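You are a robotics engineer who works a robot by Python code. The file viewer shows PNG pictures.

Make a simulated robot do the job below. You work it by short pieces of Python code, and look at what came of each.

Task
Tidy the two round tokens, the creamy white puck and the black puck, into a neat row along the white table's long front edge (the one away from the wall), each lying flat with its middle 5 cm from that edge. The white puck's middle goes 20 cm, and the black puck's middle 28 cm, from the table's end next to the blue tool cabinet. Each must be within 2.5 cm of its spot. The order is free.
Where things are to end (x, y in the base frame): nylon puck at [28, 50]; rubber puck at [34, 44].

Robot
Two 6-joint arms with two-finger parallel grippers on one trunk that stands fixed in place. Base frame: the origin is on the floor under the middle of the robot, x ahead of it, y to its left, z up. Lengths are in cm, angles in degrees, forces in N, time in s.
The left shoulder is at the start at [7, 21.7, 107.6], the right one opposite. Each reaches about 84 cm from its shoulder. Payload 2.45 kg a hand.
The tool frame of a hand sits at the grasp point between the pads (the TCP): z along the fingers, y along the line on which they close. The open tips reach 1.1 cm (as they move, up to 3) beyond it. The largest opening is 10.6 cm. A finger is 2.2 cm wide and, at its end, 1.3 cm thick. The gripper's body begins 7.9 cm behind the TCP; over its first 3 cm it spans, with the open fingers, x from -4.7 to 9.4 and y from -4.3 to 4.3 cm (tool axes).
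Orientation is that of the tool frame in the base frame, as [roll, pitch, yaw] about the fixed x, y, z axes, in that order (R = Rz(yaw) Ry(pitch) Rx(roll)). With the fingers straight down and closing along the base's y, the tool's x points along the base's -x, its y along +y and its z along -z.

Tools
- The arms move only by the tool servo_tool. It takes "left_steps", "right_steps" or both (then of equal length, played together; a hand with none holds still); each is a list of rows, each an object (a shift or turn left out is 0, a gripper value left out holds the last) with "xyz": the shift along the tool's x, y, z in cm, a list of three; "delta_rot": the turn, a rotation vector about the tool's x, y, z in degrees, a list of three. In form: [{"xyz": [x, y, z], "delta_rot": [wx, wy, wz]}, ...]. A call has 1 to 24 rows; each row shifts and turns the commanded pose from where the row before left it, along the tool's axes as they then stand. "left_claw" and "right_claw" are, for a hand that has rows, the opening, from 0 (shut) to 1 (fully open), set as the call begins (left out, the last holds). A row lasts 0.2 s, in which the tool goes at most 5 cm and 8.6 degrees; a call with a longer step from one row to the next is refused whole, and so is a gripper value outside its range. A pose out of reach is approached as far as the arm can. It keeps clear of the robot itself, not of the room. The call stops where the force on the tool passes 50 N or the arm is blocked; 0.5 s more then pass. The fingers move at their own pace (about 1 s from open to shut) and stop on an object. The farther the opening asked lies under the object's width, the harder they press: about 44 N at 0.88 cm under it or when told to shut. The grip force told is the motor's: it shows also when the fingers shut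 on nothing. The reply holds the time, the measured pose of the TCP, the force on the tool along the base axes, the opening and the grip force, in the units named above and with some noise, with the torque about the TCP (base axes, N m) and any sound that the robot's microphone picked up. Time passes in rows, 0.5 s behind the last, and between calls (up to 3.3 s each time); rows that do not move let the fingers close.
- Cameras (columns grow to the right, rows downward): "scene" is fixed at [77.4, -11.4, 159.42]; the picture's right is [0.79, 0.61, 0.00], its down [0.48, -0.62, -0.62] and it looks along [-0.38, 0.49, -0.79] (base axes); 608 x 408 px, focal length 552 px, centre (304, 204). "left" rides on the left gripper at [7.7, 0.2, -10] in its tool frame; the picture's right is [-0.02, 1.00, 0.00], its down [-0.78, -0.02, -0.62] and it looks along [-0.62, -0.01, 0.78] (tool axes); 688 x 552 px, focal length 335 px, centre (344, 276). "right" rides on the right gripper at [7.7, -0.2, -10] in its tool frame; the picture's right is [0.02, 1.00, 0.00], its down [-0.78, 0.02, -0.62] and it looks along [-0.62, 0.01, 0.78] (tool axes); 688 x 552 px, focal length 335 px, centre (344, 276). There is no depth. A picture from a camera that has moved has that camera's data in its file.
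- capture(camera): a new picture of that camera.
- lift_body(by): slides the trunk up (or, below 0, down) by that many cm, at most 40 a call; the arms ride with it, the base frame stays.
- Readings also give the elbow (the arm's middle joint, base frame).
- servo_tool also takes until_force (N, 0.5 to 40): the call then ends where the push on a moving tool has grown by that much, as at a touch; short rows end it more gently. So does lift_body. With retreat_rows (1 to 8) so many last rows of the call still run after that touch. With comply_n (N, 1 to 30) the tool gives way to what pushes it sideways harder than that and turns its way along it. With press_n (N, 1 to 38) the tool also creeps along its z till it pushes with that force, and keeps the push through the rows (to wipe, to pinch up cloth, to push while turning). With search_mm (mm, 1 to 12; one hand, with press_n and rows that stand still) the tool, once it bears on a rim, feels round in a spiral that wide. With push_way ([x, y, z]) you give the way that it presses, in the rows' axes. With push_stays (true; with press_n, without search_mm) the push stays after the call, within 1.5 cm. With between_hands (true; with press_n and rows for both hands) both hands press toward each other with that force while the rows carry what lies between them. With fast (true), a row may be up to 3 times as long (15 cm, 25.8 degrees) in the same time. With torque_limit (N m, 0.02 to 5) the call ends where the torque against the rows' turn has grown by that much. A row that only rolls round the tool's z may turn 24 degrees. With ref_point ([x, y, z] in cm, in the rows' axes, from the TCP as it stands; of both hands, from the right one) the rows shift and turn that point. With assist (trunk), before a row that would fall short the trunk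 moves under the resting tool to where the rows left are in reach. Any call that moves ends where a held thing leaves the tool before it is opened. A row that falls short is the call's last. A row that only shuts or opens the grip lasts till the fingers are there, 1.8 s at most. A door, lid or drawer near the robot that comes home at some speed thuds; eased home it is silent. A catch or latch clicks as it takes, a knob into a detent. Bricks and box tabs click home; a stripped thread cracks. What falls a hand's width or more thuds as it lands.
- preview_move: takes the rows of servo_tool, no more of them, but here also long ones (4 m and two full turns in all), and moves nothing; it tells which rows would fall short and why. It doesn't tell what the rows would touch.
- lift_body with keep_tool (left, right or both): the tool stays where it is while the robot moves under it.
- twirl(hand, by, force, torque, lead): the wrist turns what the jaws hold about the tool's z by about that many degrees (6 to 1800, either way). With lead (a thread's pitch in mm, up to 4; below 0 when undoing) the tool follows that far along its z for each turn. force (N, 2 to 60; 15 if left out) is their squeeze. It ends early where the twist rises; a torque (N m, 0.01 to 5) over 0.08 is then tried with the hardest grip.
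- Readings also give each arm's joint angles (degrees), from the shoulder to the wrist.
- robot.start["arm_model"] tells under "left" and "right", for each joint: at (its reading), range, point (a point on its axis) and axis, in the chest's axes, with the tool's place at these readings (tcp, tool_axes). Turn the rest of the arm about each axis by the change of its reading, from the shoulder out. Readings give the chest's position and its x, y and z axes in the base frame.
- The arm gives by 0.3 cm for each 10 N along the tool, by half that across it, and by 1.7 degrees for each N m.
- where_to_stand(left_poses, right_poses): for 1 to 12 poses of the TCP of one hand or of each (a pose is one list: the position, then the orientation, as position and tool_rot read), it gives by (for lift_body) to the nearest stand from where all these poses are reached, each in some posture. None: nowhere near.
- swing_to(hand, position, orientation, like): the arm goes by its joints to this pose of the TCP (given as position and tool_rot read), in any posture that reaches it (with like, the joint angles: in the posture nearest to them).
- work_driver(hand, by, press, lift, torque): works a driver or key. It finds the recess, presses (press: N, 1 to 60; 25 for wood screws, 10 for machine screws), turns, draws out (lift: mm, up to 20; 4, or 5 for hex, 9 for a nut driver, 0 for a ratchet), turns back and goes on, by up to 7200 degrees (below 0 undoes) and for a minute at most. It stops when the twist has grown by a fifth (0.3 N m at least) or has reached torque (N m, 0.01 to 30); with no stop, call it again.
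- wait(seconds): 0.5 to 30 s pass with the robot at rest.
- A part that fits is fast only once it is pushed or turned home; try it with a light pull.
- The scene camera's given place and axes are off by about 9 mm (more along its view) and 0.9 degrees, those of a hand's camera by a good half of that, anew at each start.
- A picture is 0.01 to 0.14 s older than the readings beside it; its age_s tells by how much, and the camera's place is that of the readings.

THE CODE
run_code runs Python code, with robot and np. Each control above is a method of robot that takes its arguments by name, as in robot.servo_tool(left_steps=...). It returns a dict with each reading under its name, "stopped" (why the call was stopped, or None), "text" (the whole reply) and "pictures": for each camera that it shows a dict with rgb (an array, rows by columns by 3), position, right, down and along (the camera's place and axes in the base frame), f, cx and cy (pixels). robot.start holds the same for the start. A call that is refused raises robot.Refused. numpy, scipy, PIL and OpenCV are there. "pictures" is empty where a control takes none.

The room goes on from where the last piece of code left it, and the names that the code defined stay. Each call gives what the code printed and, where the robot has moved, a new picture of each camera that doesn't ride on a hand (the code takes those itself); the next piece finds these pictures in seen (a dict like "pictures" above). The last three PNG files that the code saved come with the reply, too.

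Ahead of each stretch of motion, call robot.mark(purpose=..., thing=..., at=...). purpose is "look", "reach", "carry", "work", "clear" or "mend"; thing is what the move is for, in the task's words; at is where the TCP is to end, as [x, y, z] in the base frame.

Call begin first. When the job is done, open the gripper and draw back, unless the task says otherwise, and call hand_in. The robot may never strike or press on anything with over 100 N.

Request:
begin()

```text
The code runs in /workdir/runs/start0.
t: 0.0
left_position: [39.93, 45.45, 103.24]
left_tool_rot: [-179.9, -0.1, 180.0]
left_wrist_force: [0.9, 0.6, 0.6]
left_ft_torque: [-0.01, 0.03, -0.01]
left_grip_width: 10.6
left_grasp_force: 0.0
left_joint angles: [10.0, 116.4, 0.0, 101.4, 117.7, -94.7, 10.2]
left_elbow: [7.67, 48.28, 121.13]
right_position: [60.55, 0.66, 108.85]
right_tool_rot: [-179.9, 0.0, -180.0]
right_wrist_force: [0.0, 0.5, 0.3]
right_ft_torque: [0.02, 0.02, -0.02]
right_grip_width: 10.6
right_grasp_force: 0.1
right_joint angles: [112.4, -20.7, 0.0, 2.1, 8.4, -112.9, 22.6]
right_elbow: [31.54, -11.19, 120.88]
trunk travel left (down, up): [-54.9, 39.1]
chest position: [0.31, 0.31, 107.59]
chest axes: [[1.0, 0.0004, -0.003], [-0.0004, 1.0, -0.0019], [0.003, 0.0019, 1.0]]
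at 0 s; pictures: scene
```

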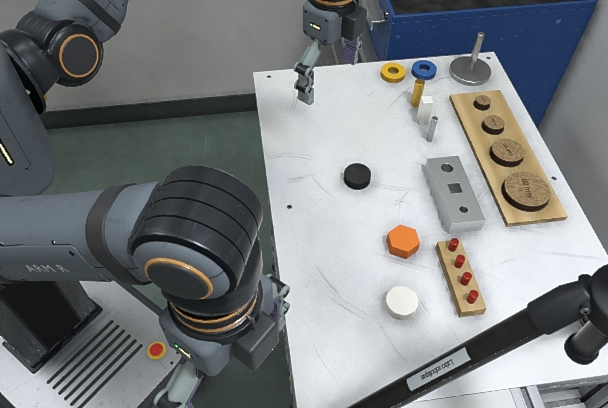

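```python
from PIL import Image
import json
s=robot.start
print([k for k in s.keys()])
print(s['arm_model'])
pics={}
for c in ['scene','left','right']:
    r=robot.capture(camera=c)
    p=r['pictures'][c]
    pics[c]=p
    print(c,{k:v for k,v in p.items() if k!='rgb'})
    im=Image.fromarray(p['rgb'])
    if c=='scene': im=im.resize((im.width*2,im.height*2),Image.LANCZOS)
    im.save(c+'0.png')
```

```text
['stopped', 'text', 't', 'left_position', 'left_tool_rot', 'left_wrist_force', 'left_ft_torque', 'left_grip_width', 'left_grasp_force', 'left_joint angles', 'left_elbow', 'right_position', 'right_tool_rot', 'right_wrist_force', 'right_ft_torque', 'right_grip_width', 'right_grasp_force', 'right_joint angles', 'right_elbow', 'trunk travel left (down, up)', 'chest position', 'chest axes', 'pictures', 'arm_model']
{'left': {'at': [9.96, 116.4, 0.0, 101.36, 117.67, -94.68, 10.2], 'range': [[-66.0, 170.0], [-23.0, 147.0], [0.0, 0.0], [2.0, 144.0], [-164.0, 164.0], [-115.0, 55.0], [-172.0, 172.0]], 'point': [[6.68, 14.56, 0.09], [6.68, 21.47, 0.1], [5.98, 29.45, 4.03], [7.27, 48.09, 13.7], [17.73, 48.87, 15.97], [39.22, 44.99, 17.85], [39.25, 45.01, 12.35]], 'axis': [[0.0, -1.0, -0.0019], [0.9844, -0.0003, 0.1758], [0.0, 0.0, 0.0], [0.1575, 0.4464, -0.8809], [-0.9805, 0.1766, -0.0858], [-0.177, -0.9842, -0.0032], [-0.0047, -0.0024, 1.0]], 'slides': [False, False, False, False, False, False, False], 'tcp': [39.33, 45.05, -3.85], 'tool_axes': [[-1.0, 0.0, -0.0047], [0.0, 1.0, 0.0024], [0.0047, 0.0024, -1.0]]}, 'right': {'at': [112.39, -20.73, 0.0, 2.1, 8.43, -112.85, 22.57], 'range': [[-66.0, 170.0], [-23.0, 147.0], [0.0, 0.0], [2.0, 144.0], [-164.0, 164.0], [-115.0, 55.0], [-172.0, 172.0]], 'point': [[6.68, -14.97, 0.04], [6.68, -21.87, 0.02], [14.39, -18.72, 3.23], [31.25,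 -11.36, 13.45], [41.24, -7.68, 14.82], [59.85, 0.06, 23.44], [59.87, 0.08, 17.94]], 'axis': [[0.0, -1.0, -0.0019], [0.3837, 0.0017, -0.9234], [0.0, 0.0, 0.0], [0.3269, -0.9355, 0.1341], [0.849, 0.353, 0.3932], [0.3842, -0.9233, -0.0007], [0.0046, 0.0026, -1.0]], 'slides': [False, False, False, False, False, False, False], 'tcp': [59.95, 0.12, 1.74], 'tool_axes': [[-1.0, -0.0004, -0.0046], [-0.0004, 1.0, 0.0026], [0.0046, 0.0026, -1.0]]}}
scene {'position': array([ 77.4 , -11.4 , 159.42]), 'right': array([0.7907, 0.6122, 0.    ]), 'down': array([ 0.4811, -0.6214, -0.6184]), 'along': array([-0.3786,  0.489 , -0.7859]), 'f': 552.5, 'cx': 304.0, 'cy': 204.0, 'age_s': 0.107}
left {'position': array([ 32.26,  45.41, 113.27]), 'right': array([ 0.0209,  0.9998, -0.0016]), 'down': array([ 0.7844, -0.0154,  0.6201]), 'along': array([ 0.6199, -0.0142, -0.7845]), 'f': 335.0, 'cx': 344.0, 'cy': 276.0, 'age_s': 0.102}
right {'position': array([ 52.88,   0.41, 119.05]), 'right': array([-0.0234,  0.9997, -0.0014]), 'down': array([0.7837, 0.0192, 0.6207]), 'along': array([ 0.6206,  0.0133, -0.7841]), 'f': 335.0, 'cx': 344.0, 'cy': 276.0, 'age_s': 0.097}
at 0 s; pictures: scene0.png, left0.png, right0.png
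```

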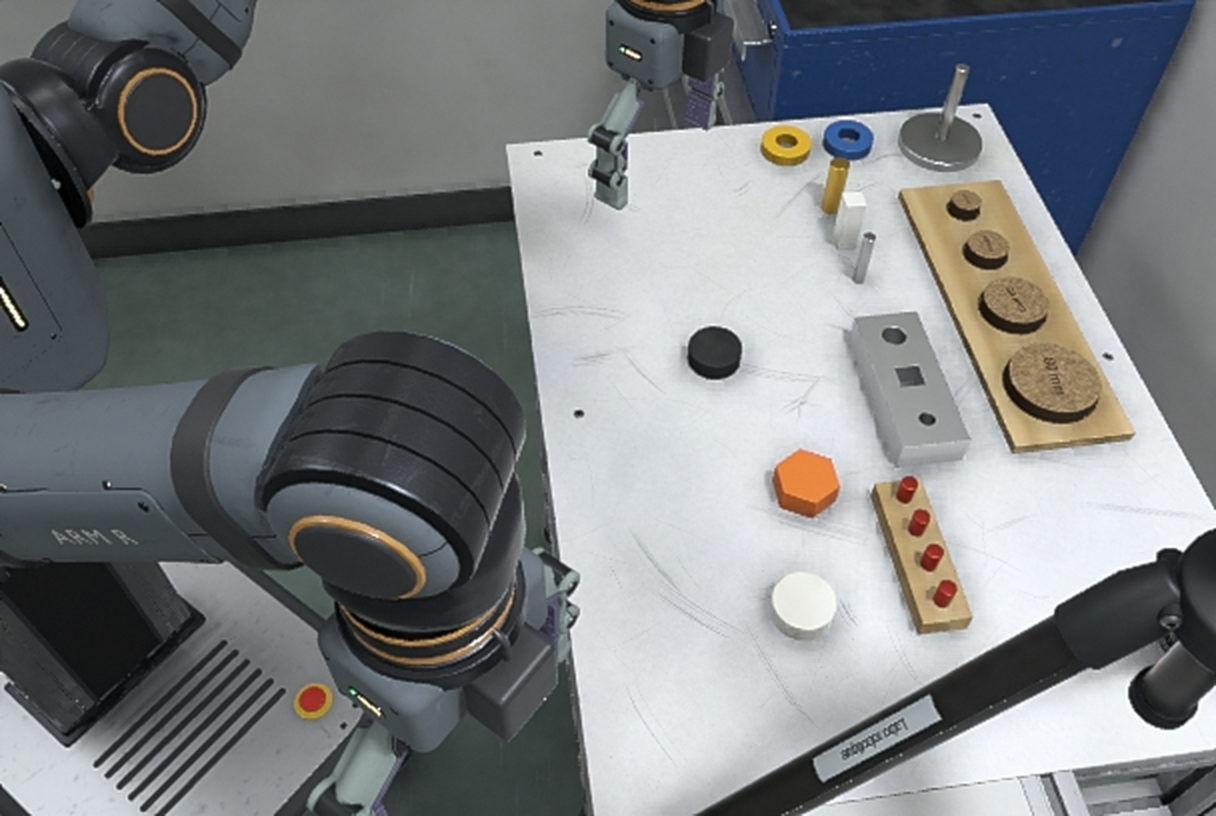

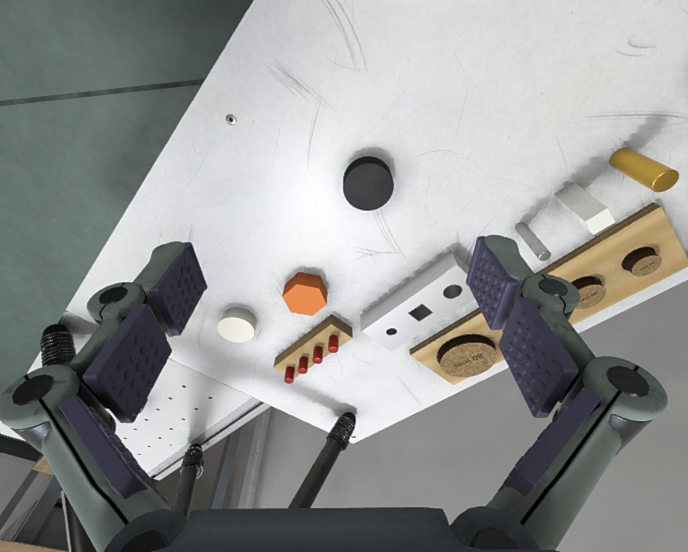

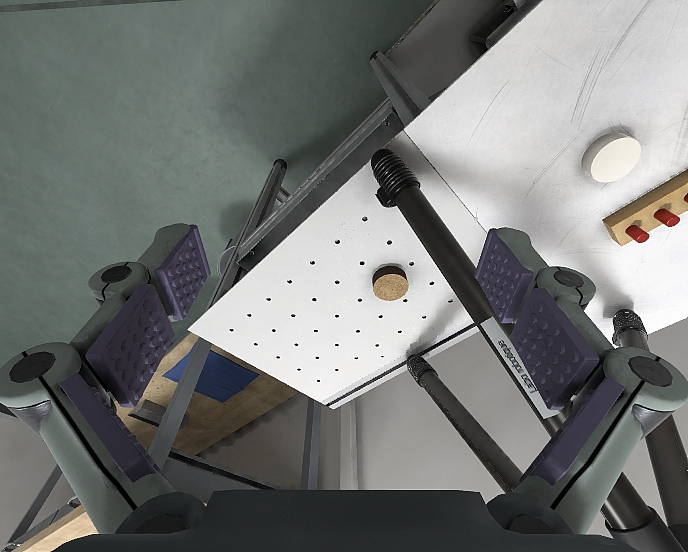

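```python
def ray(p,u,v):
    d=p['along']+p['right']*(u-p['cx'])/p['f']+p['down']*(v-p['cy'])/p['f']
    return np.array(p['position'],float), d/np.linalg.norm(d)
def tri(*obs):
    A=np.zeros((3,3));b=np.zeros(3)
    rs=[ray(*o) for o in obs]
    for o,d in rs:
        M=np.eye(3)-np.outer(d,d);A+=M;b+=M@o
    x=np.linalg.solve(A,b)
    return x,[float(np.linalg.norm(np.cross(x-o,d))) for o,d in rs]
def onz(p,u,v,z):
    o,d=ray(p,u,v);return o+d*(z-o[2])/d[2]
def proj(p,X):
    d=np.array(X,float)-p['position'];z=d@p['along']
    return np.array([p['cx']+p['f']*(d@p['right'])/z,p['cy']+p['f']*(d@p['down'])/z])
def crop(p,u,v,h=40,k=8):
    im=Image.fromarray(p['rgb']).crop((u-h,v-h,u+h,v+h))
    return im.resize((2*h*k,2*h*k),Image.BICUBIC)
def sheet(ims,name,cols=3):
    w,h=ims[0].size
    rows=(len(ims)+cols-1)//cols
    S=Image.new('RGB',(w*min(cols,len(ims)),h*rows))
    for i,im in enumerate(ims):S.paste(im,((i%cols)*w,(i//cols)*h))
    S.save(name)
S,L,R=pics['scene'],pics['left'],pics['right']
sheet([crop(S,357,176,40,6),crop(L,368,184,40,6),crop(S,289,207,40,6),crop(S,402,302,40,6),crop(L,237,324,40,6),crop(R,612,157,40,6)],'c.png')
print('black',tri((S,357,173.5),(L,368,185)))
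print('white',tri((S,402,299.5),(L,236.5,327),(R,614,159)))
print('screw',tri((S,289.3,206.7),(L,231,119.5)))
print('hex',tri((S,403,238),(L,305,294)))
```

```text
black (array([44.54940469, 47.10528709, 84.16317107]), [0.24635720314676973, 0.24635720314677098])
white (array([64.51293671, 30.34843056, 82.79959557]), [0.49113348695080977, 0.19163401637120828, 0.5297131132988813])
screw (array([38.94040638, 35.02038411, 82.0800884 ]), [0.6159512121886112, 0.6159512121886069])
hex (array([58.32512891, 40.20338128, 83.57816541]), [0.015650106493084296, 0.015650106493074897])
at 0 s; pictures: c.png
```

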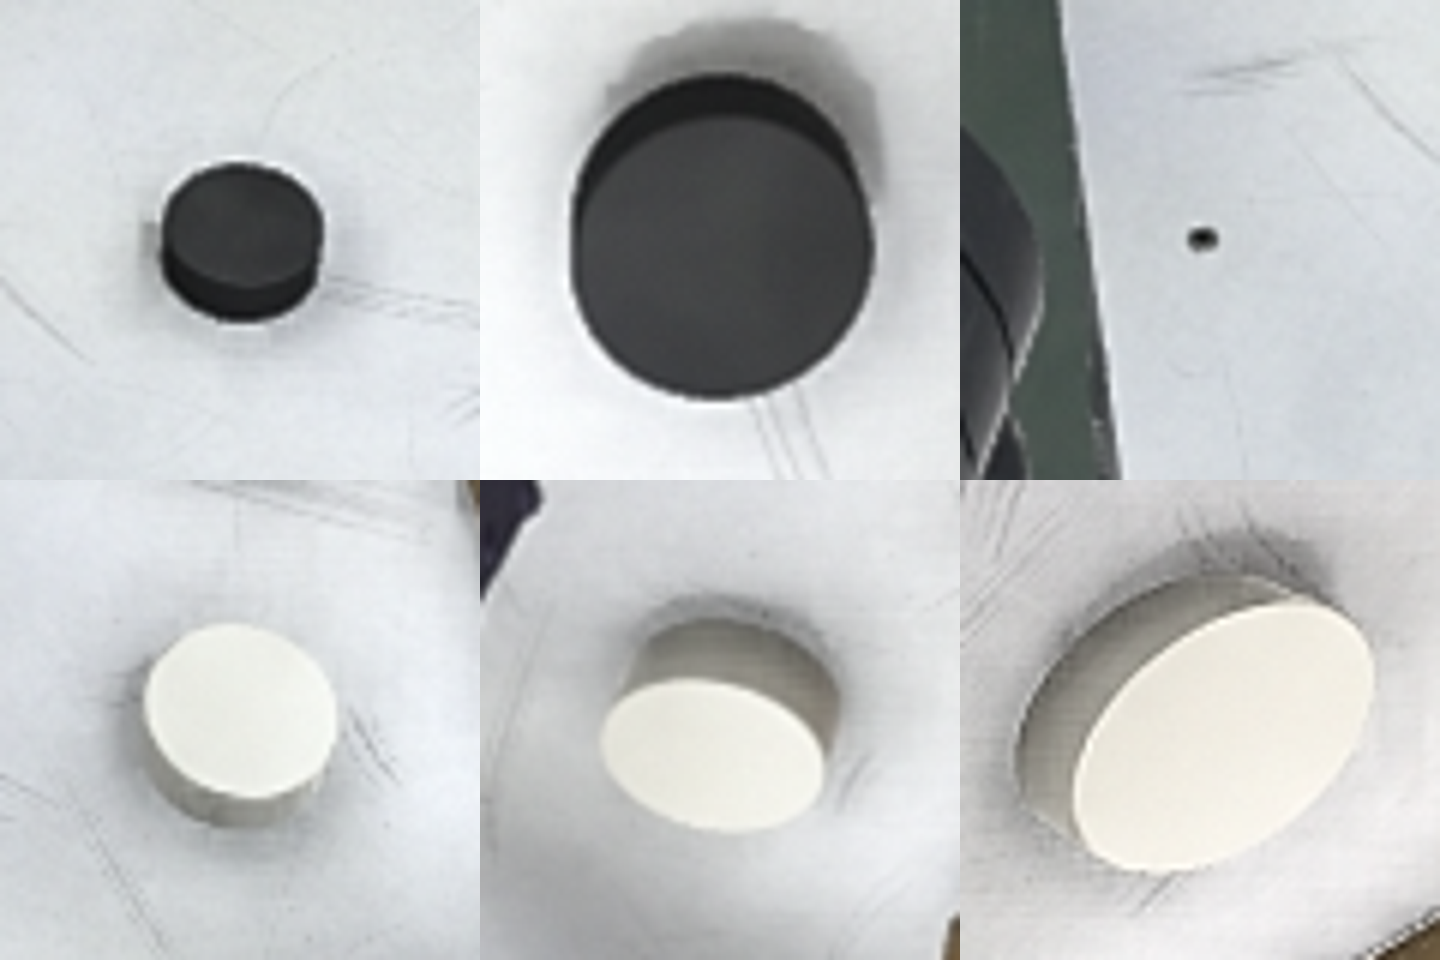

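```python
print('black',tri((S,357.5,173.3),(L,368.7,186.8)))
print('white',tri((S,402.2,300.5),(L,235.7,329.7),(R,616,159.7)),tri((L,235.7,329.7),(R,616,159.7)))
def cropb(p,b,k): 
    im=Image.fromarray(p['rgb']).crop(b);return im.resize((im.width*k,im.height*k),Image.BICUBIC)
cropb(S,(380,40,600,330),5).save('a.png')
cropb(L,(200,100,688,400),3).save('b.png')
cropb(R,(560,120,688,260),6).save('c.png')
```

```text
black (array([44.65439487, 47.14367309, 84.27420901]), [0.27496170098060735, 0.2749617009806165])
white (array([64.60354949, 30.2506598 , 83.08034011]), [0.3637321329596279, 0.27255352241879827, 0.378122910245281]) (array([64.9813382 , 30.23692755, 82.75083757]), [0.1645508850390691, 0.16455088503905388])
at 0 s; pictures: a.png, b.png, c.png
```

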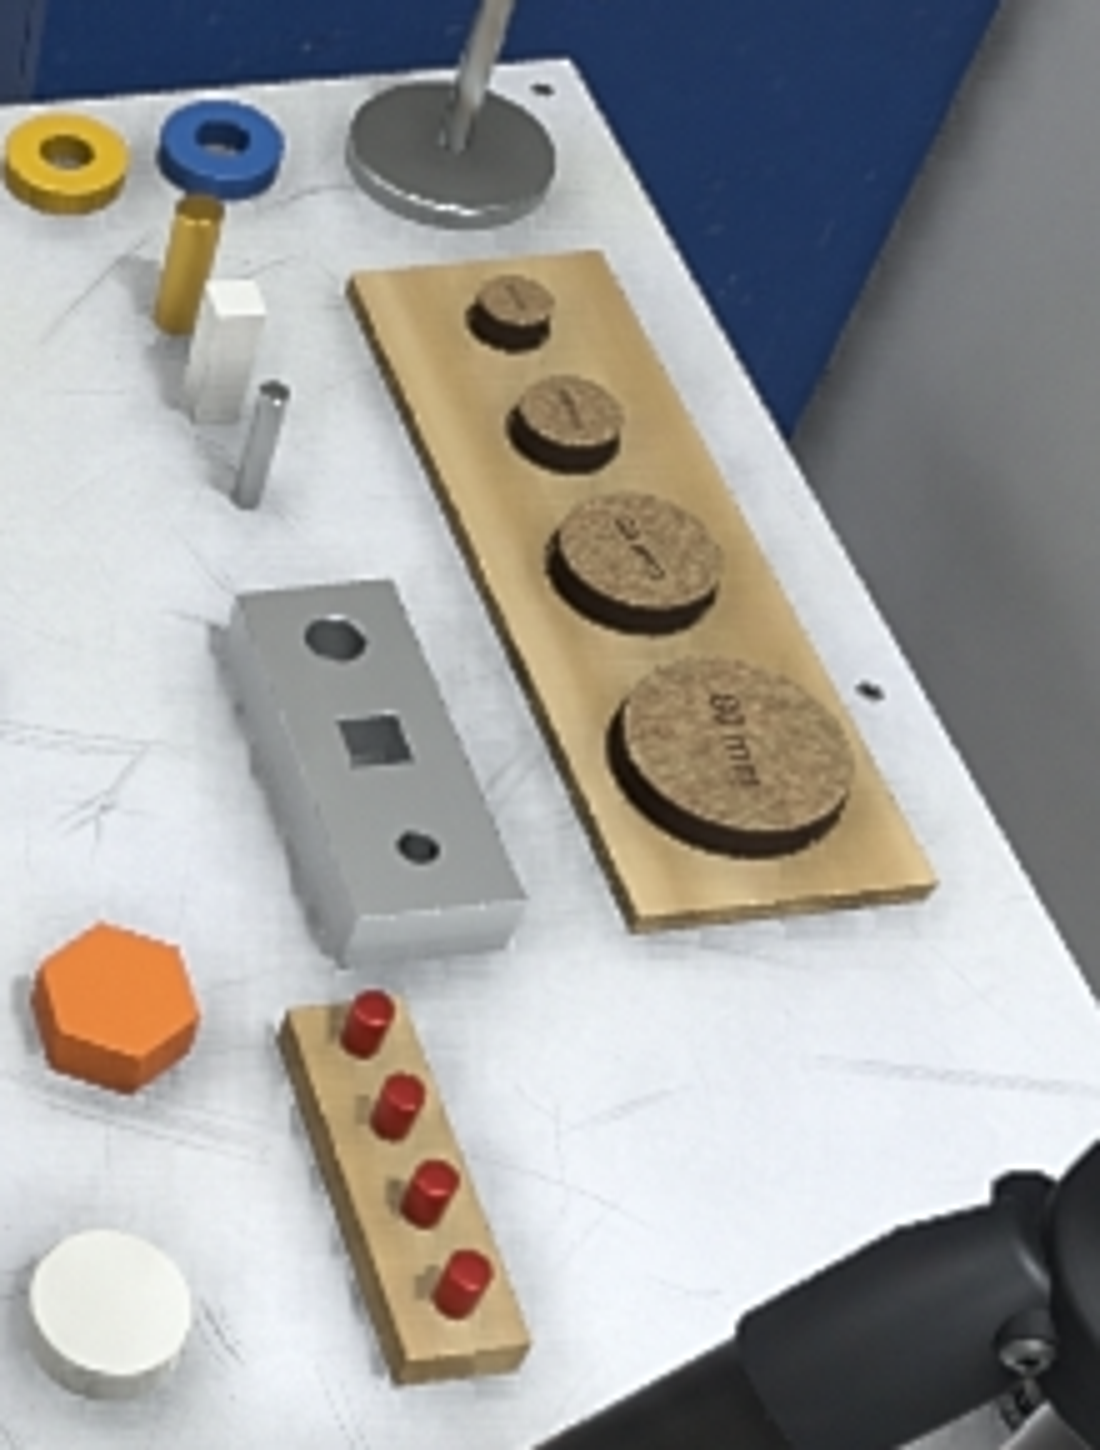

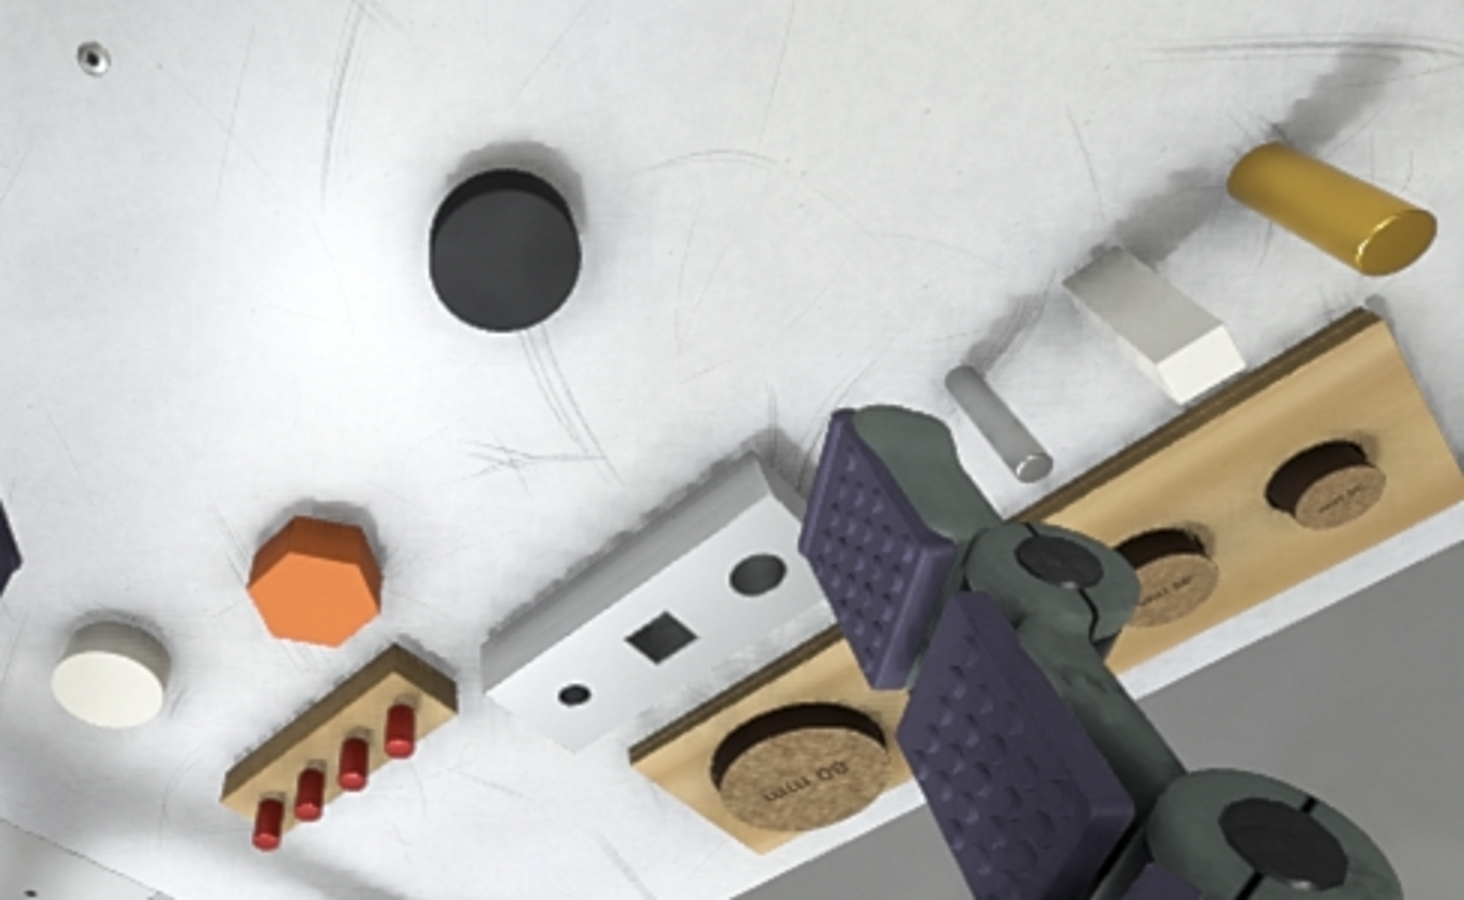

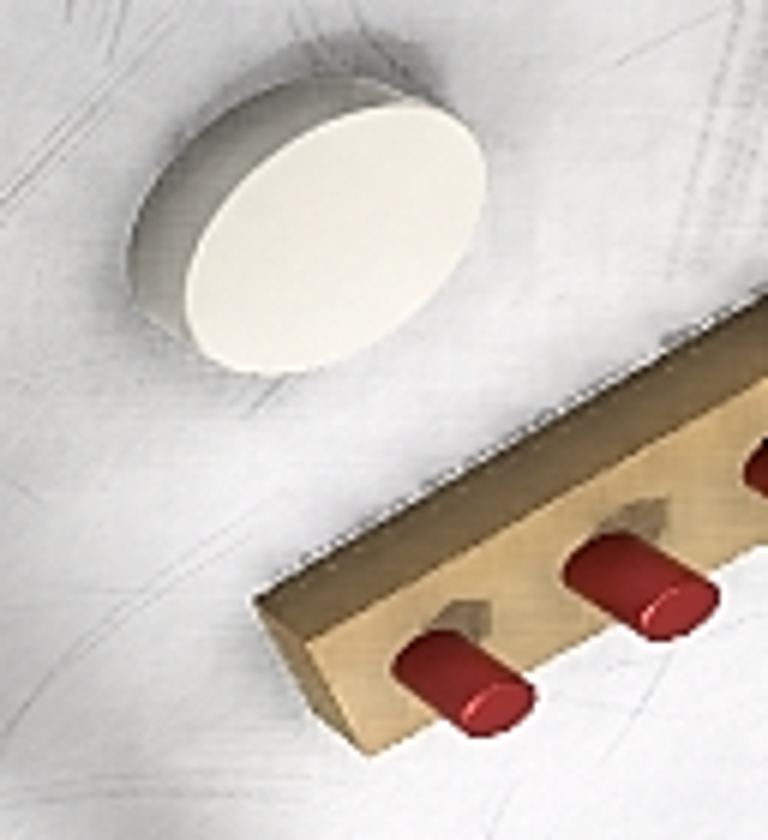

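```python
from scipy.optimize import least_squares
from scipy.spatial.transform import Rotation as Rot
sa=lambda x,y:('S',380+x/5,40+y/5); lb=lambda x,y:('L',200+x/3,100+y/3); rc=lambda x,y:('R',560+x/6,120+y/6)
pts={
'black':[('S',357.5,173.3),('L',368.7,186.8)],
'white':[('S',402.2,300.5),('L',235.7,329.7),('R',616,159.7)],
'screw':[('S',289.3,206.8),lb(93,59)],
'brass':[sa(201,209),lb(1398,243)],'sq':[sa(235,298),lb(1202,363)],'pin':[sa(275,391),lb(1034,466)],
'h1':[sa(335,638),lb(757,575)],'h2':[sa(374,739),lb(661,637)],'h3':[sa(418,846),lb(574,694)],
'c30':[sa(516,300),lb(1340,496)],'c80':[sa(738,741),lb(803,781)],
'b1':[sa(352,273),lb(1382,318)],'b2':[sa(637,919),lb(630,762)],'b3':[sa(937,884),lb(760,853)],
'r1':[sa(373,1007),lb(400,748)],'r2':[sa(405,1090),lb(353,781)],'r3':[sa(437,1177),lb(309,812),rc(680,610)],'r4':[sa(470,1268),lb(266,842),rc(498,707)],
'rb1':[sa(287,1010),lb(393,670)],'rb2':[sa(400,1355),lb(221,798),rc(306,645)],'rb3':[sa(531,1343),rc(370,755)],
'hex':[sa(118,992),lb(315,598)]}
cams={'S':S,'L':L,'R':R}
def adj(p,d):
    q=dict(p);Rm=Rot.from_rotvec(np.radians(d[3:])).as_matrix()
    q['position']=p['position']+d[:3]
    for k in('right','down','along'):q[k]=Rm@p[k]
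    return q
names=list(pts)
X0=np.array([tri(*[(cams[c],u,v) for c,u,v in pts[n]])[0] for n in names])
same=[('h1','h2'),('h2','h3'),('b1','b2'),('b2','b3'),('r1','r2'),('r2','r3'),('r3','r4'),('rb1','rb2'),('rb2','rb3'),('c30','c80')]
def res(x):
    cs={c:adj(cams[c],x[6*i:6*i+6]) for i,c in enumerate('SLR')}
    X=x[18:].reshape(-1,3);r=[]
    for n,P in zip(names,X):
        for c,u,v in pts[n]: r+=list((proj(cs[c],P)-[u,v])/0.5)
    for i,k in enumerate([1,.55,.55]):
        r+=list(x[6*i:6*i+3]/(0.6*k))+list(x[6*i+3:6*i+6]/(0.55*k))
    for a,b in same: r.append((X[names.index(a),2]-X[names.index(b),2])/0.05)
    return np.array(r)
sol=least_squares(res,np.r_[np.zeros(18),X0.ravel()],loss='soft_l1')
np.set_printoptions(precision=2,suppress=True)
print(sol.x[:18].reshape(3,6),sol.cost)
for n,P in zip(names,sol.x[18:].reshape(-1,3)):print(n,P)
S2,L2,R2=[adj(cams[c],sol.x[6*i:6*i+6]) for i,c in enumerate('SLR')]
cropb(S,(240,50,340,130),10).save('a.png')
```

```text
[[-0.03  0.19 -0.36 -0.37 -0.57 -0.5 ]
 [-0.29  0.02  0.19 -0.04  0.08  0.01]
 [ 0.31 -0.08 -0.07 -0.03 -0.06 -0.05]] 9.42080751064512
black [45.42 47.49 82.39]
white [65.28 30.1  82.53]
screw [39.46 34.89 80.67]
brass [43.62 72.04 86.49]
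sq [47.31 68.29 86.49]
pin [51.07 64.6  86.44]
h1 [58.09 57.58 83.58]
h2 [61.44 54.22 83.58]
h3 [64.86 50.87 83.57]
c30 [55.01 78.86 83.1 ]
c80 [71.68 62.35 83.1 ]
b1 [48.45 77.86 81.6 ]
b2 [72.01 54.3  81.6 ]
b3 [79.72 62.07 81.6 ]
r1 [66.94 43.22 84.69]
r2 [69.23 41.   84.69]
r3 [71.49 38.75 84.69]
r4 [73.73 36.49 84.7 ]
rb1 [64.39 42.97 82.44]
rb2 [73.42 33.92 82.44]
rb3 [76.3  36.77 82.45]
hex [59.66 39.97 82.83]
at 0 s; pictures: a.png
```

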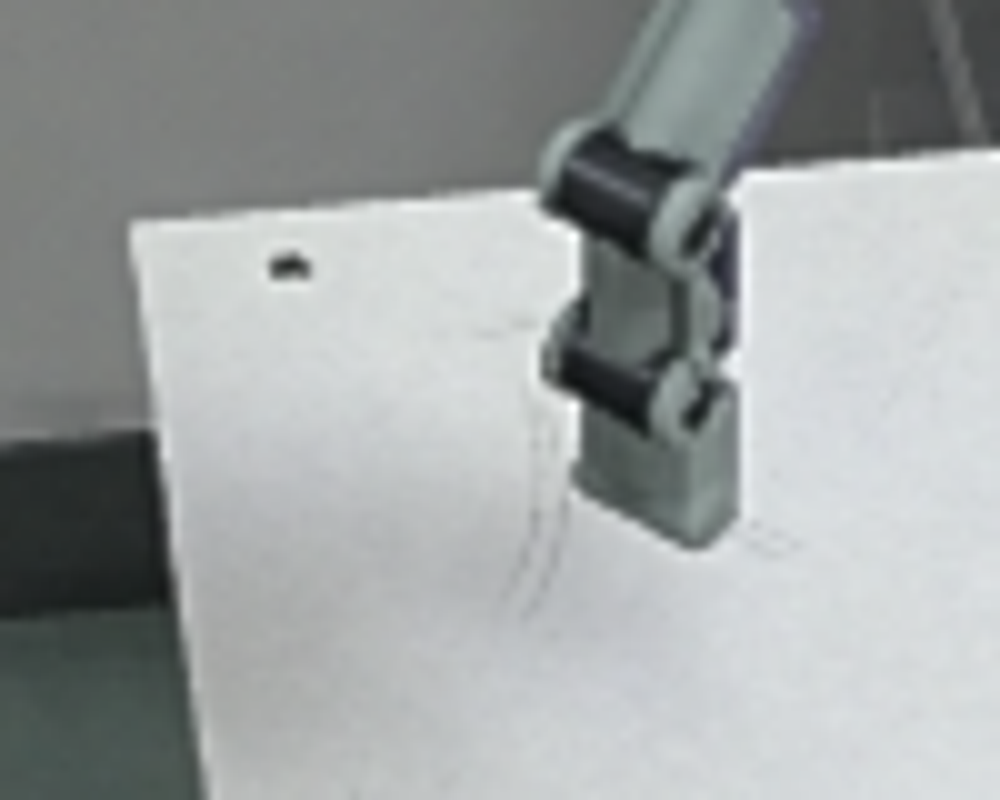

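```python
zt=80.55
C=onz(S2,253.1,72.2,zt); C2=onz(S2,380+570/5,40+59/5,zt); E=onz(S2,296,400,zt)
EL=[onz(L2,252,0,zt),onz(L2,64,315,zt)]
print(C,C2,E,EL,onz(R2,404,129,zt),onz(R2,540,1,zt))
e=(E-C);e/=np.linalg.norm(e);n=np.array([-e[1],e[0],0]);print(e,(C2-C)/np.linalg.norm(C2-C))
print('white spot',C+20*e+5*n,'black spot',C+28*e+5*n)
# diameters
print(np.linalg.norm(onz(L2,328+(575-480)/6,186.8,82.4)-onz(L2,328+(874-480)/6,186.8,82.4)))
print(np.linalg.norm(onz(S2,362+145/6,300.5,82.5)-onz(S2,362+337/6,300.5,82.5)))
# tripod feet
print('feet',onz(R2,380,156,zt+1),onz(L2,55,330,zt+1),onz(R2,624,316,zt+1),onz(L2,350,415,zt+1),onz(R2,414,360,zt+1))
print('label',tri((S2,438,370),(R2,516,366)))
for yaw in [180,135,225,160,200]:
    print(yaw,robot.where_to_stand(left_poses=[[45.4,47.5,82.5,180,0,yaw],[34,44,82.5,180,0,yaw],[65.3,30.1,82.5,180,0,yaw],[28,50,82.5,180,0,yaw]])['text'])
```

```text
[10.14 59.28 80.55] [48.98 98.18 80.55] [61.26  8.63 80.55] [array([31.11, 38.39, 80.55]), array([64.03,  6.01, 80.55])] [63.15  6.99 80.55] [52.17 17.6  80.55]
[ 0.71 -0.7   0.  ] [0.71 0.71 0.  ]
white spot [27.86 48.75 80.55] black spot [33.55 43.12 80.55]
4.860950792001911
4.938714241237537
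feet [65.78  4.54 81.55] [65.94  4.36 81.55] [89.84 45.09 81.55] [89.03 45.25 81.55] [101.65  13.79  81.55]
label (array([ 75.68,  14.84, 102.04]), [0.03855828381649938, 0.03855828381650749])
180 by: None
135 by: None
225 by: None
160 by: None
200 by: None
at 0 s; pictures: scene
```

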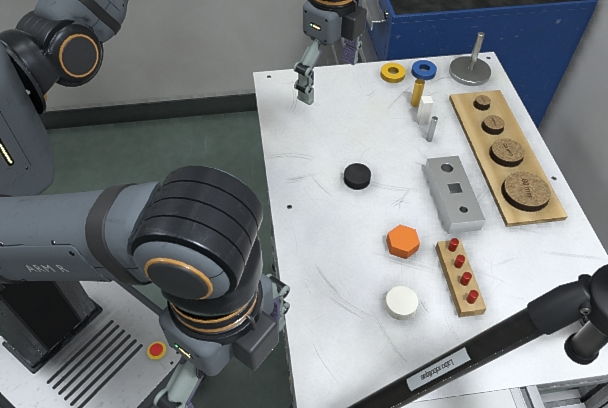

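```python
AM=robot.start['arm_model']
ch_p=np.array(robot.start['chest position']);ch_R=np.array(robot.start['chest axes']).T
def fk(q,hand='left',dz=0,full=False):
    m=AM[hand];Rm=np.eye(3);t=np.zeros(3);P=[]
    for i in range(7):
        a=np.array(m['axis'][i]);p=np.array(m['point'][i])
        P.append(ch_R@(Rm@p+t)+ch_p+[0,0,dz])
        if np.linalg.norm(a)<.5: continue
        Ri=Rot.from_rotvec(a/np.linalg.norm(a)*np.radians(q[i]-m['at'][i])).as_matrix()
        t=Rm@(p-Ri@p)+t;Rm=Rm@Ri
    pos=ch_R@(Rm@np.array(m['tcp'])+t)+ch_p+[0,0,dz]
    Rt=ch_R@Rm@np.array(m['tool_axes']).T
    return (pos,Rt,P) if full else (pos,Rt)
def eul(r):return Rot.from_euler('xyz',r,degrees=True).as_matrix()
idx=[0,1,3,4,5,6]
def ik(pos,Rt,q0,hand='left',dz=0):
    rg=np.array(AM[hand]['range'])[idx]
    def f(x):
        q=np.zeros(7);q[idx]=x;p,Rm=fk(q,hand,dz)
        return np.r_[p-pos,np.degrees(Rot.from_matrix(Rm@Rt.T).as_rotvec())*.3]
    x0=np.clip(np.array(q0,float)[idx],rg[:,0]+.01,rg[:,1]-.01)
    s=least_squares(f,x0,bounds=(rg[:,0],rg[:,1]))
    q=np.zeros(7);q[idx]=s.x;return q,np.linalg.norm(s.fun)
q0=robot.start['left_joint angles']
print(fk(q0))
P4={'black':[45.4,47.5,82.5],'bspot':[33.8,43.9,82.5],'white':[65.3,30.1,82.5],'wspot':[28.1,49.6,82.5]}
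for k,p in P4.items():
    print(k,robot.where_to_stand(left_poses=[p+[180,0,180]])['text'],'| right',robot.where_to_stand(right_poses=[p+[180,0,180]])['text'])
    for dz in [-30,-20,-10,0,10,20]:
        q,e_=ik(np.array(p),eul([180,0,180]),q0,dz=dz)
        print('  ',dz,q,round(e_,2),fk(q,dz=dz,full=True)[2][3])
```

```text
(array([ 39.6 ,  45.34, 103.55]), array([[-1.,  0.,  0.],
       [ 0.,  1.,  0.],
       [-0.,  0., -1.]]))
black by: 0.0 | right by: None
   -30 [-10.45 142.16   0.    73.19 142.84 -92.91 -10.25] 0.0 [ 14.15  40.03 100.2 ]
   -20 [ -9.93 131.75   0.    86.9  132.11 -82.14  -2.35] 0.0 [ 13.31  43.98 106.64]
   -10 [-15.31 122.66   0.    93.87 121.7  -72.62   3.4 ] 0.0 [ 14.07  46.83 112.34]
   0 [  18.57   58.91    0.     94.81   60.41 -111.      4.39] 0.0 [14.67 47.27 94.02]
   10 [  10.93   51.45    0.     89.76   51.42 -100.77   -0.21] 0.0 [13.39 45.06 99.99]
   20 [  9.7   40.99   0.    78.34  40.29 -90.83  -7.64] 0.0 [ 13.67  41.3  105.99]
bspot by: 20.0 | right by: None
   -30 [  23.22  122.04    0.    101.76  125.6  -106.65   10.37] 0.0 [ 3.47 47.   93.31]
   -20 [  24.75   98.21    0.    110.29  106.87 -115.     21.58] 2.05 [ 7.88 51.23 92.73]
   -10 [  11.44   89.97    0.    112.65   95.49 -111.14   23.34] 4.19 [ 9.88 51.54 98.21]
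   0 [ -7.12  89.98   0.   112.88  88.26 -94.93  23.01] 4.42 [  9.91  51.54 107.26]
   10 [-24.83  89.98   0.   111.3   81.17 -74.05  22.99] 2.77 [  9.65  51.54 116.38]
   20 [-28.26  70.23   0.   106.42  63.15 -68.28  16.62] 0.0 [  4.82  49.78 117.37]
white by: 0.0 | right by: None
   -30 [-12.54 147.     0.    88.46 164.   -49.6   -8.49] 13.67 [ 15.29  37.98 101.35]
   -20 [-21.41 147.     0.    90.79 164.   -43.47  -9.51] 11.76 [ 18.84  37.99 109.78]
   -10 [-31.15 147.     0.    92.79 164.   -34.5  -11.08] 10.86 [ 22.42  37.99 117.45]
   0 [-41.44 147.     0.    94.25 164.   -23.4  -12.99] 11.11 [ 25.71  37.99 124.38]
   10 [-58.32 147.     0.    84.36  21.62  23.97 130.39] 11.89 [ 29.77  37.99 128.21]
   20 [ 62.13   7.53   0.    10.95   3.65 -71.47  -7.74] 0.73 [ 34.44  25.7  116.46]
wspot by: 30.0 | right by: None
   -30 [  25.45  118.91    0.     96.07  118.23 -115.      4.52] 4.35 [ 3.47 47.82 91.9 ]
   -20 [  15.66  108.18    0.     99.96  110.07 -115.      9.52] 7.24 [ 7.32 50.05 97.37]
   -10 [   5.67   95.13    0.    101.14   98.13 -115.     11.64] 8.69 [  9.65  51.42 100.57]
   0 [  -9.78   89.98    0.    101.26   90.13 -102.63   11.47] 8.62 [  9.89  51.54 107.12]
   10 [-27.63  89.98   0.   100.58  86.27 -80.01  11.31] 6.63 [  9.59  51.54 116.25]
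   20 [-45.03  89.98   0.    99.38  81.75 -52.09  12.47] 2.74 [  9.06  51.54 125.53]
at 0 s; pictures: scene
```

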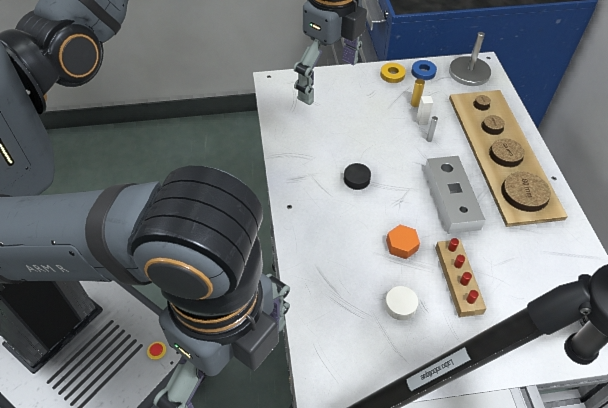

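```python
Rd=eul([180,0,180])
qB=[60,10,0,30,5,-80,0]
for dz in [0,8,12,14]:
    for z in [92,82.5]:
        q,e_=ik(np.array([65.3,30.1,z]),Rd,qB,dz=dz);print('white',dz,z,q,round(e_,2),fk(q,dz=dz,full=True)[2][3])
for dz in [0,12]:
    q1,_=ik(np.array([65.3,30.1,92]),Rd,qB,dz=dz)
    print('swing',dz)
    for s_ in np.linspace(0,1,11):
        q=np.array(q0)*(1-s_)+q1*s_;p,Rm,P=fk(q,dz=dz,full=True);print('  ',p,Rm[:,2],P[3])
qC=[-20,50,0,90,50,-60,0]
for dz in [24,27,30,33]:
    for k,p in [('wspot',[28.1,49.6]),('bspot',[33.8,43.9]),('black',[45.4,47.5])]:
        for z in [82.5,88,92]:
            q,e_=ik(np.array(p+[z]),Rd,qC,dz=dz);print(k,dz,z,q,round(e_,2))
print(onz(R2,280,163,0))
```

```text
white 0 92 [  75.78    8.56    0.     37.87    2.34 -115.     -7.38] 0.99 [ 36.23  26.23 103.27]
white 0 82.5 [  61.25    8.92    0.     48.27    4.54 -109.75   -6.32] 0.0 [34.18 26.41 96.09]
white 8 92 [  62.52    8.94    0.     48.66    4.42 -111.4    -6.35] 0.0 [ 34.42  26.43 104.69]
white 8 82.5 [ 56.85   8.55   0.    42.     4.72 -99.11  -6.45] 0.0 [ 33.23  26.22 102.02]
white 12 92 [  59.43    8.84    0.     47.11    4.68 -106.78   -6.3 ] 0.0 [ 33.8   26.37 107.23]
white 12 82.5 [ 56.74   8.23   0.    35.14   4.51 -92.14  -6.75] 0.0 [ 33.23  26.06 105.96]
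white 14 92 [  58.24    8.76    0.     45.7     4.74 -104.18   -6.32] 0.0 [ 33.54  26.33 108.67]
white 14 82.5 [ 57.71   8.04   0.    29.84   4.29 -87.8   -7.  ] 0.0 [ 33.47  25.96 108.39]
swing 0
   [ 39.6   45.34 103.55] [ 0.  0. -1.] [  7.59  48.43 121.18]
   [ 41.74  50.6  103.96] [ 0.15  0.   -0.99] [  7.52  50.43 116.16]
   [ 43.59  55.13 103.03] [ 0.25  0.   -0.97] [  8.71  51.43 111.1 ]
   [ 45.59  58.38 100.8 ] [ 0.31 -0.01 -0.95] [ 11.07  51.38 106.43]
   [48.09 59.85 97.65] [ 0.33 -0.03 -0.94] [ 14.43  50.28 102.49]
   [51.23 59.21 94.2 ] [ 0.32 -0.06 -0.95] [18.49 48.18 99.58]
   [54.88 56.4  91.14] [ 0.28 -0.1  -0.95] [22.91 45.14 97.9 ]
   [58.67 51.61 89.11] [ 0.21 -0.13 -0.97] [27.28 41.28 97.53]
   [62.11 45.28 88.5 ] [ 0.13 -0.13 -0.98] [31.19 36.73 98.43]
   [64.73 37.96 89.45] [ 0.05 -0.09 -0.99] [ 34.27  31.66 100.43]
   [66.2  30.23 91.86] [-0.02 -0.   -1.  ] [ 36.23  26.23 103.27]
swing 12
   [ 39.6   45.34 115.55] [ 0.  0. -1.] [  7.59  48.43 133.18]
   [ 41.85  50.03 114.87] [ 0.13 -0.   -0.99] [  7.76  50.43 128.15]
   [ 43.93  54.04 113.05] [ 0.22 -0.   -0.98] [  8.89  51.43 123.03]
   [ 46.08  56.92 110.11] [ 0.28 -0.01 -0.96] [ 10.93  51.38 118.12]
   [ 48.51  58.26 106.33] [ 0.3  -0.02 -0.95] [ 13.77  50.3  113.72]
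   [ 51.33  57.75 102.14] [ 0.29 -0.04 -0.96] [ 17.2   48.21 110.07]
   [54.48 55.28 98.08] [ 0.25 -0.06 -0.97] [ 20.97  45.19 107.38]
   [57.75 50.94 94.69] [ 0.2  -0.08 -0.98] [ 24.82  41.36 105.75]
   [60.86 45.01 92.4 ] [ 0.13 -0.08 -0.99] [ 28.43  36.83 105.23]
   [63.47 37.9  91.47] [ 0.06 -0.06 -1.  ] [ 31.51  31.78 105.76]
   [65.3 30.1 92. ] [-0.  0. -1.] [ 33.8   26.37 107.23]
wspot 24 82.5 [-51.88  89.98   0.    98.81  79.17 -40.02  13.9 ] 0.51
wspot 24 88 [-42.41  89.98   0.    99.59  82.55 -56.6   12.13] 3.46
wspot 24 92 [-35.43  89.98   0.   100.1   84.42 -68.13  11.57] 5.14
bspot 24 82.5 [-22.21  55.37   0.   100.39  52.45 -73.92   8.86] 0.0
bspot 24 88 [-33.61  81.19   0.   108.44  70.22 -61.    20.93] 0.0
bspot 24 92 [-32.61  89.98   0.   110.08  78.   -63.08  23.25] 1.41
black 24 82.5 [ 10.78  36.97   0.    71.64  36.32 -85.99 -10.97] 0.0
black 24 88 [  9.53  42.55   0.    80.5   41.88 -92.49  -6.43] 0.0
black 24 92 [  9.69  46.78   0.    85.47  46.31 -96.56  -3.34] 0.0
wspot 27 82.5 [-37.73  68.16   0.    94.9   64.8  -54.22   5.59] 0.0
wspot 27 88 [-47.64  89.98   0.    99.17  80.86 -47.53  12.9 ] 1.95
wspot 27 92 [-40.66  89.98   0.    99.72  83.05 -59.56  11.95] 3.91
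bspot 27 82.5 [-19.18  47.95   0.    95.24  46.74 -74.37   4.02] 0.0
bspot 27 88 [-25.44  63.55   0.   104.26  58.49 -71.5   13.43] 0.0
bspot 27 92 [-37.73  89.98   0.   109.13  75.84 -55.32  23.62] 0.27
black 27 82.5 [ 12.28  34.13   0.    65.55  33.63 -81.88 -13.58] 0.0
black 27 88 [  9.99  39.45   0.    75.99  38.75 -89.09  -8.87] 0.0
black 27 92 [  9.49  43.6    0.    81.85  42.96 -93.55  -5.64] 0.0
wspot 30 82.5 [-30.43  56.89   0.    89.16  57.31 -59.11  -0.84] 0.0
wspot 30 88 [-52.7   89.98   0.    98.74  78.8  -38.57  14.15] 0.2
wspot 30 92 [-45.91  89.98   0.    99.31  81.46 -50.57  12.6 ] 2.48
bspot 30 82.5 [-16.39  42.04   0.    89.51  42.14 -73.24  -0.37] 0.0
bspot 30 88 [-21.66  53.99   0.    99.57  51.41 -74.14   8.02] 0.0
bspot 30 92 [-27.19  67.76   0.   105.71  61.46 -69.59  15.5 ] 0.0
black 30 82.5 [ 14.53  31.45   0.    58.25  31.2  -77.22 -16.37] 0.0
black 30 88 [ 10.98  36.48   0.    70.69  35.85 -85.34 -11.4 ] 0.0
black 30 92 [  9.78  40.47   0.    77.58  39.77 -90.26  -8.05] 0.0
wspot 33 82.5 [-25.04  49.11   0.    82.73  52.03 -60.33  -6.34] 0.0
wspot 33 88 [-36.23  65.85   0.    93.98  63.29 -55.47   4.4 ] 0.0
wspot 33 92 [-51.05  89.98   0.    98.89  79.54 -41.5   13.67] 0.81
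bspot 33 82.5 [-13.53  37.17   0.    83.09  38.41 -71.    -4.43] 0.0
bspot 33 88 [-18.71  46.87   0.    94.33  45.91 -74.27   3.26] 0.0
bspot 33 92 [-22.78  56.82   0.   101.19  53.55 -73.62   9.73] 0.0
black 33 82.5 [ 17.89  28.93   0.    49.1   29.   -71.74 -19.51] 0.0
black 33 88 [ 12.59  33.67   0.    64.43  33.2  -81.15 -14.03] 0.0
black 33 92 [ 10.59  37.46   0.    72.56  36.79 -86.64 -10.54] 0.0
[ 96.52 -21.85   0.  ]
at 0 s; pictures: none, as the robot has not moved
```

```python
q=np.array(q0)
for dz in range(0,15,2):
    q,e_=ik(fk(q0)[0],fk(q0)[1],q,dz=dz);print(dz,q,round(e_,2))
dz=13
qs,_=ik(fk(q0)[0],fk(q0)[1],q,dz=dz)
for zz in [93,96]:
    q1,_=ik(np.array([65.3,30.1,zz]),Rd,qB,dz=dz);print(q1)
    for s_ in np.linspace(0,1,11):
        q=qs*(1-s_)+q1*s_;p,Rm,P=fk(q,dz=dz,full=True);print('  ',p,Rm[:,2],P[3])
d=Rd.T@(np.array([65.3,30.1,90])-np.array(robot.start['left_position']))
print(robot.preview_move(left_steps=[{'xyz':list(d/10)}]*10)['text'])
```

```text
0 [ 10.  116.4   0.  101.4 117.7 -94.7  10.2] 0.0
2 [ 11.28 110.79   0.   103.37 112.69 -96.21  12.53] 0.0
4 [ 13.44 103.54   0.   105.1  106.48 -99.4   14.84] 0.0
6 [  19.59   89.98    0.    106.37   95.69 -108.89   17.28] 0.09
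8 [  16.23   89.98    0.    106.6    94.82 -106.66   17.24] 0.47
10 [  12.86   89.98    0.    106.78   93.91 -104.23   17.19] 0.79
12 [   9.47   89.98    0.    106.93   92.98 -101.62   17.15] 1.03
14 [  6.08  89.98   0.   107.03  92.02 -98.81  17.12] 1.19
[  59.43    8.84    0.     47.11    4.68 -106.78   -6.3 ]
   [ 40.28  45.2  103.64] [-0.05  0.01 -1.  ] [  9.91  51.54 121.03]
   [ 43.39  48.09 103.19] [ 0.06  0.   -1.  ] [ 10.8   51.24 117.2 ]
   [ 46.14  50.41 102.17] [ 0.14 -0.   -0.99] [ 12.37  50.35 113.64]
   [ 48.69  51.85 100.59] [ 0.19 -0.01 -0.98] [ 14.54  48.89 110.53]
   [51.23 52.18 98.6 ] [ 0.21 -0.02 -0.98] [ 17.18  46.89 108.  ]
   [53.82 51.26 96.45] [ 0.2  -0.04 -0.98] [ 20.15  44.39 106.15]
   [56.48 49.04 94.47] [ 0.18 -0.05 -0.98] [ 23.28  41.43 105.06]
   [59.12 45.6  92.93] [ 0.14 -0.06 -0.99] [ 26.38  38.08 104.75]
   [61.58 41.12 92.09] [ 0.1  -0.06 -0.99] [ 29.28  34.4  105.22]
   [63.69 35.86 92.09] [ 0.05 -0.04 -1.  ] [ 31.81  30.48 106.41]
   [65.3 30.1 93. ] [-0.  0. -1.] [ 33.8   26.37 108.23]
[  61.66    8.93    0.     48.42    4.5  -110.31   -6.33]
   [ 40.28  45.2  103.64] [-0.05  0.01 -1.  ] [  9.91  51.54 121.03]
   [ 43.33  48.06 103.34] [ 0.06  0.   -1.  ] [ 10.81  51.24 117.22]
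   [ 46.03  50.33 102.49] [ 0.13 -0.   -0.99] [ 12.42  50.35 113.69]
   [ 48.57  51.71 101.12] [ 0.18 -0.01 -0.98] [ 14.65  48.9  110.63]
   [51.11 51.98 99.38] [ 0.2  -0.02 -0.98] [ 17.37  46.9  108.17]
   [53.74 51.02 97.54] [ 0.2  -0.04 -0.98] [ 20.42  44.4  106.42]
   [56.44 48.78 95.89] [ 0.18 -0.05 -0.98] [ 23.63  41.45 105.46]
   [59.11 45.36 94.73] [ 0.14 -0.07 -0.99] [ 26.8   38.11 105.3 ]
   [61.6  40.94 94.29] [ 0.1  -0.07 -0.99] [ 29.74  34.44 105.94]
   [63.72 35.76 94.7 ] [ 0.05 -0.05 -1.  ] [ 32.28  30.51 107.3 ]
   [65.3 30.1 96. ] [-0.  0. -1.] [ 34.26  26.42 109.28]
left hand would fall short: row 5, 6, 7, 8, 9, 10 (row 5: joint 2 at its end (1 is at the shoulder); short by 3.4 cm and 0.0 degrees; the last pose is in reach with the trunk moved by 5.0 cm; with assist the robot looks for a place from which the rows are in reach)
at 0 s; pictures: scene
```

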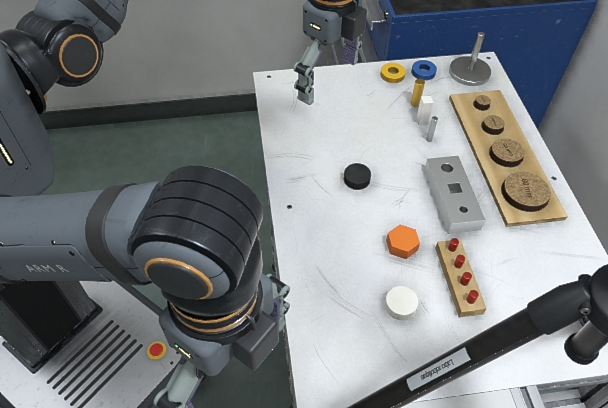

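```python
robot.mark(purpose='reach',thing='creamy white puck',at=[65.3,30.1,83.8])
r=robot.lift_body(by=13);print(r['text'])
if not r['stopped']:
    r=robot.swing_to(hand='left',position=[65.3,30.1,92],orientation=[180,0,180],like=[59,9,0,47,5,-106,-6]);print(r['text'])
r=robot.capture(camera='left');L1=r['pictures']['left'];Image.fromarray(L1['rgb']).resize((1376,1104),Image.BICUBIC).save('l1.png')
print({k:v for k,v in L1.items() if k!='rgb'})
```

```text
t: 2.1
left_position: [39.97, 45.38, 116.16]
left_tool_rot: [-179.8, -0.2, 180.0]
left_wrist_force: [0.7, -0.5, -0.5]
left_ft_torque: [0.01, 0.03, 0.01]
left_grip_width: 10.6
left_grasp_force: 0.0
left_joint angles: [9.9, 116.3, 0.0, 101.5, 117.6, -94.6, 10.4]
left_elbow: [7.59, 48.49, 134.09]
right_position: [60.81, 0.6, 121.84]
right_tool_rot: [-179.9, 0.0, -179.9]
right_wrist_force: [0.3, -0.1, -0.5]
right_ft_torque: [0.0, -0.04, 0.01]
right_grip_width: 10.6
right_grasp_force: 0.0
right_joint angles: [112.0, -20.8, 0.0, 2.6, 8.3, -113.0, 22.6]
right_elbow: [32.22, -11.1, 133.9]
trunk travel left (down, up): [-67.9, 26.1]
chest position: [0.4, 0.3, 120.66]
chest axes: [[1.0, 0.0, -0.0033], [0.0, 1.0, -0.0019], [0.0033, 0.0019, 1.0]]
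t: 6.6
left_position: [65.29, 30.08, 91.95]
left_tool_rot: [-179.9, 0.0, 180.0]
left_wrist_force: [0.3, 0.8, 0.1]
left_ft_torque: [0.03, 0.01, 0.01]
left_grip_width: 10.6
left_grasp_force: 0.1
left_joint angles: [57.4, 9.1, 0.0, 49.4, 5.2, -106.8, -6.1]
left_elbow: [33.31, 26.28, 107.13]
right_position: [60.67, 0.51, 122.03]
right_tool_rot: [-179.9, -0.1, -180.0]
right_wrist_force: [-0.4, -0.1, 0.0]
right_ft_torque: [0.01, -0.01, 0.01]
right_grip_width: 10.6
right_grasp_force: 0.0
right_joint angles: [112.0, -20.9, 0.0, 3.1, 8.3, -113.5, 22.8]
right_elbow: [31.74, -10.75, 133.96]
trunk travel left (down, up): [-67.9, 26.1]
chest position: [0.49, 0.22, 120.5]
chest axes: [[1.0, 0.0, -0.0042], [0.0, 1.0, -0.0011], [0.0042, 0.0011, 1.0]]
{'position': array([ 57.65,  30.2 , 101.81]), 'right': array([ 0.02,  1.  , -0.  ]), 'down': array([ 0.78, -0.02,  0.62]), 'along': array([ 0.62, -0.01, -0.78]), 'f': 335.0, 'cx': 344.0, 'cy': 276.0, 'age_s': 0.102}
at 7 s; pictures: scene, l1.png
```

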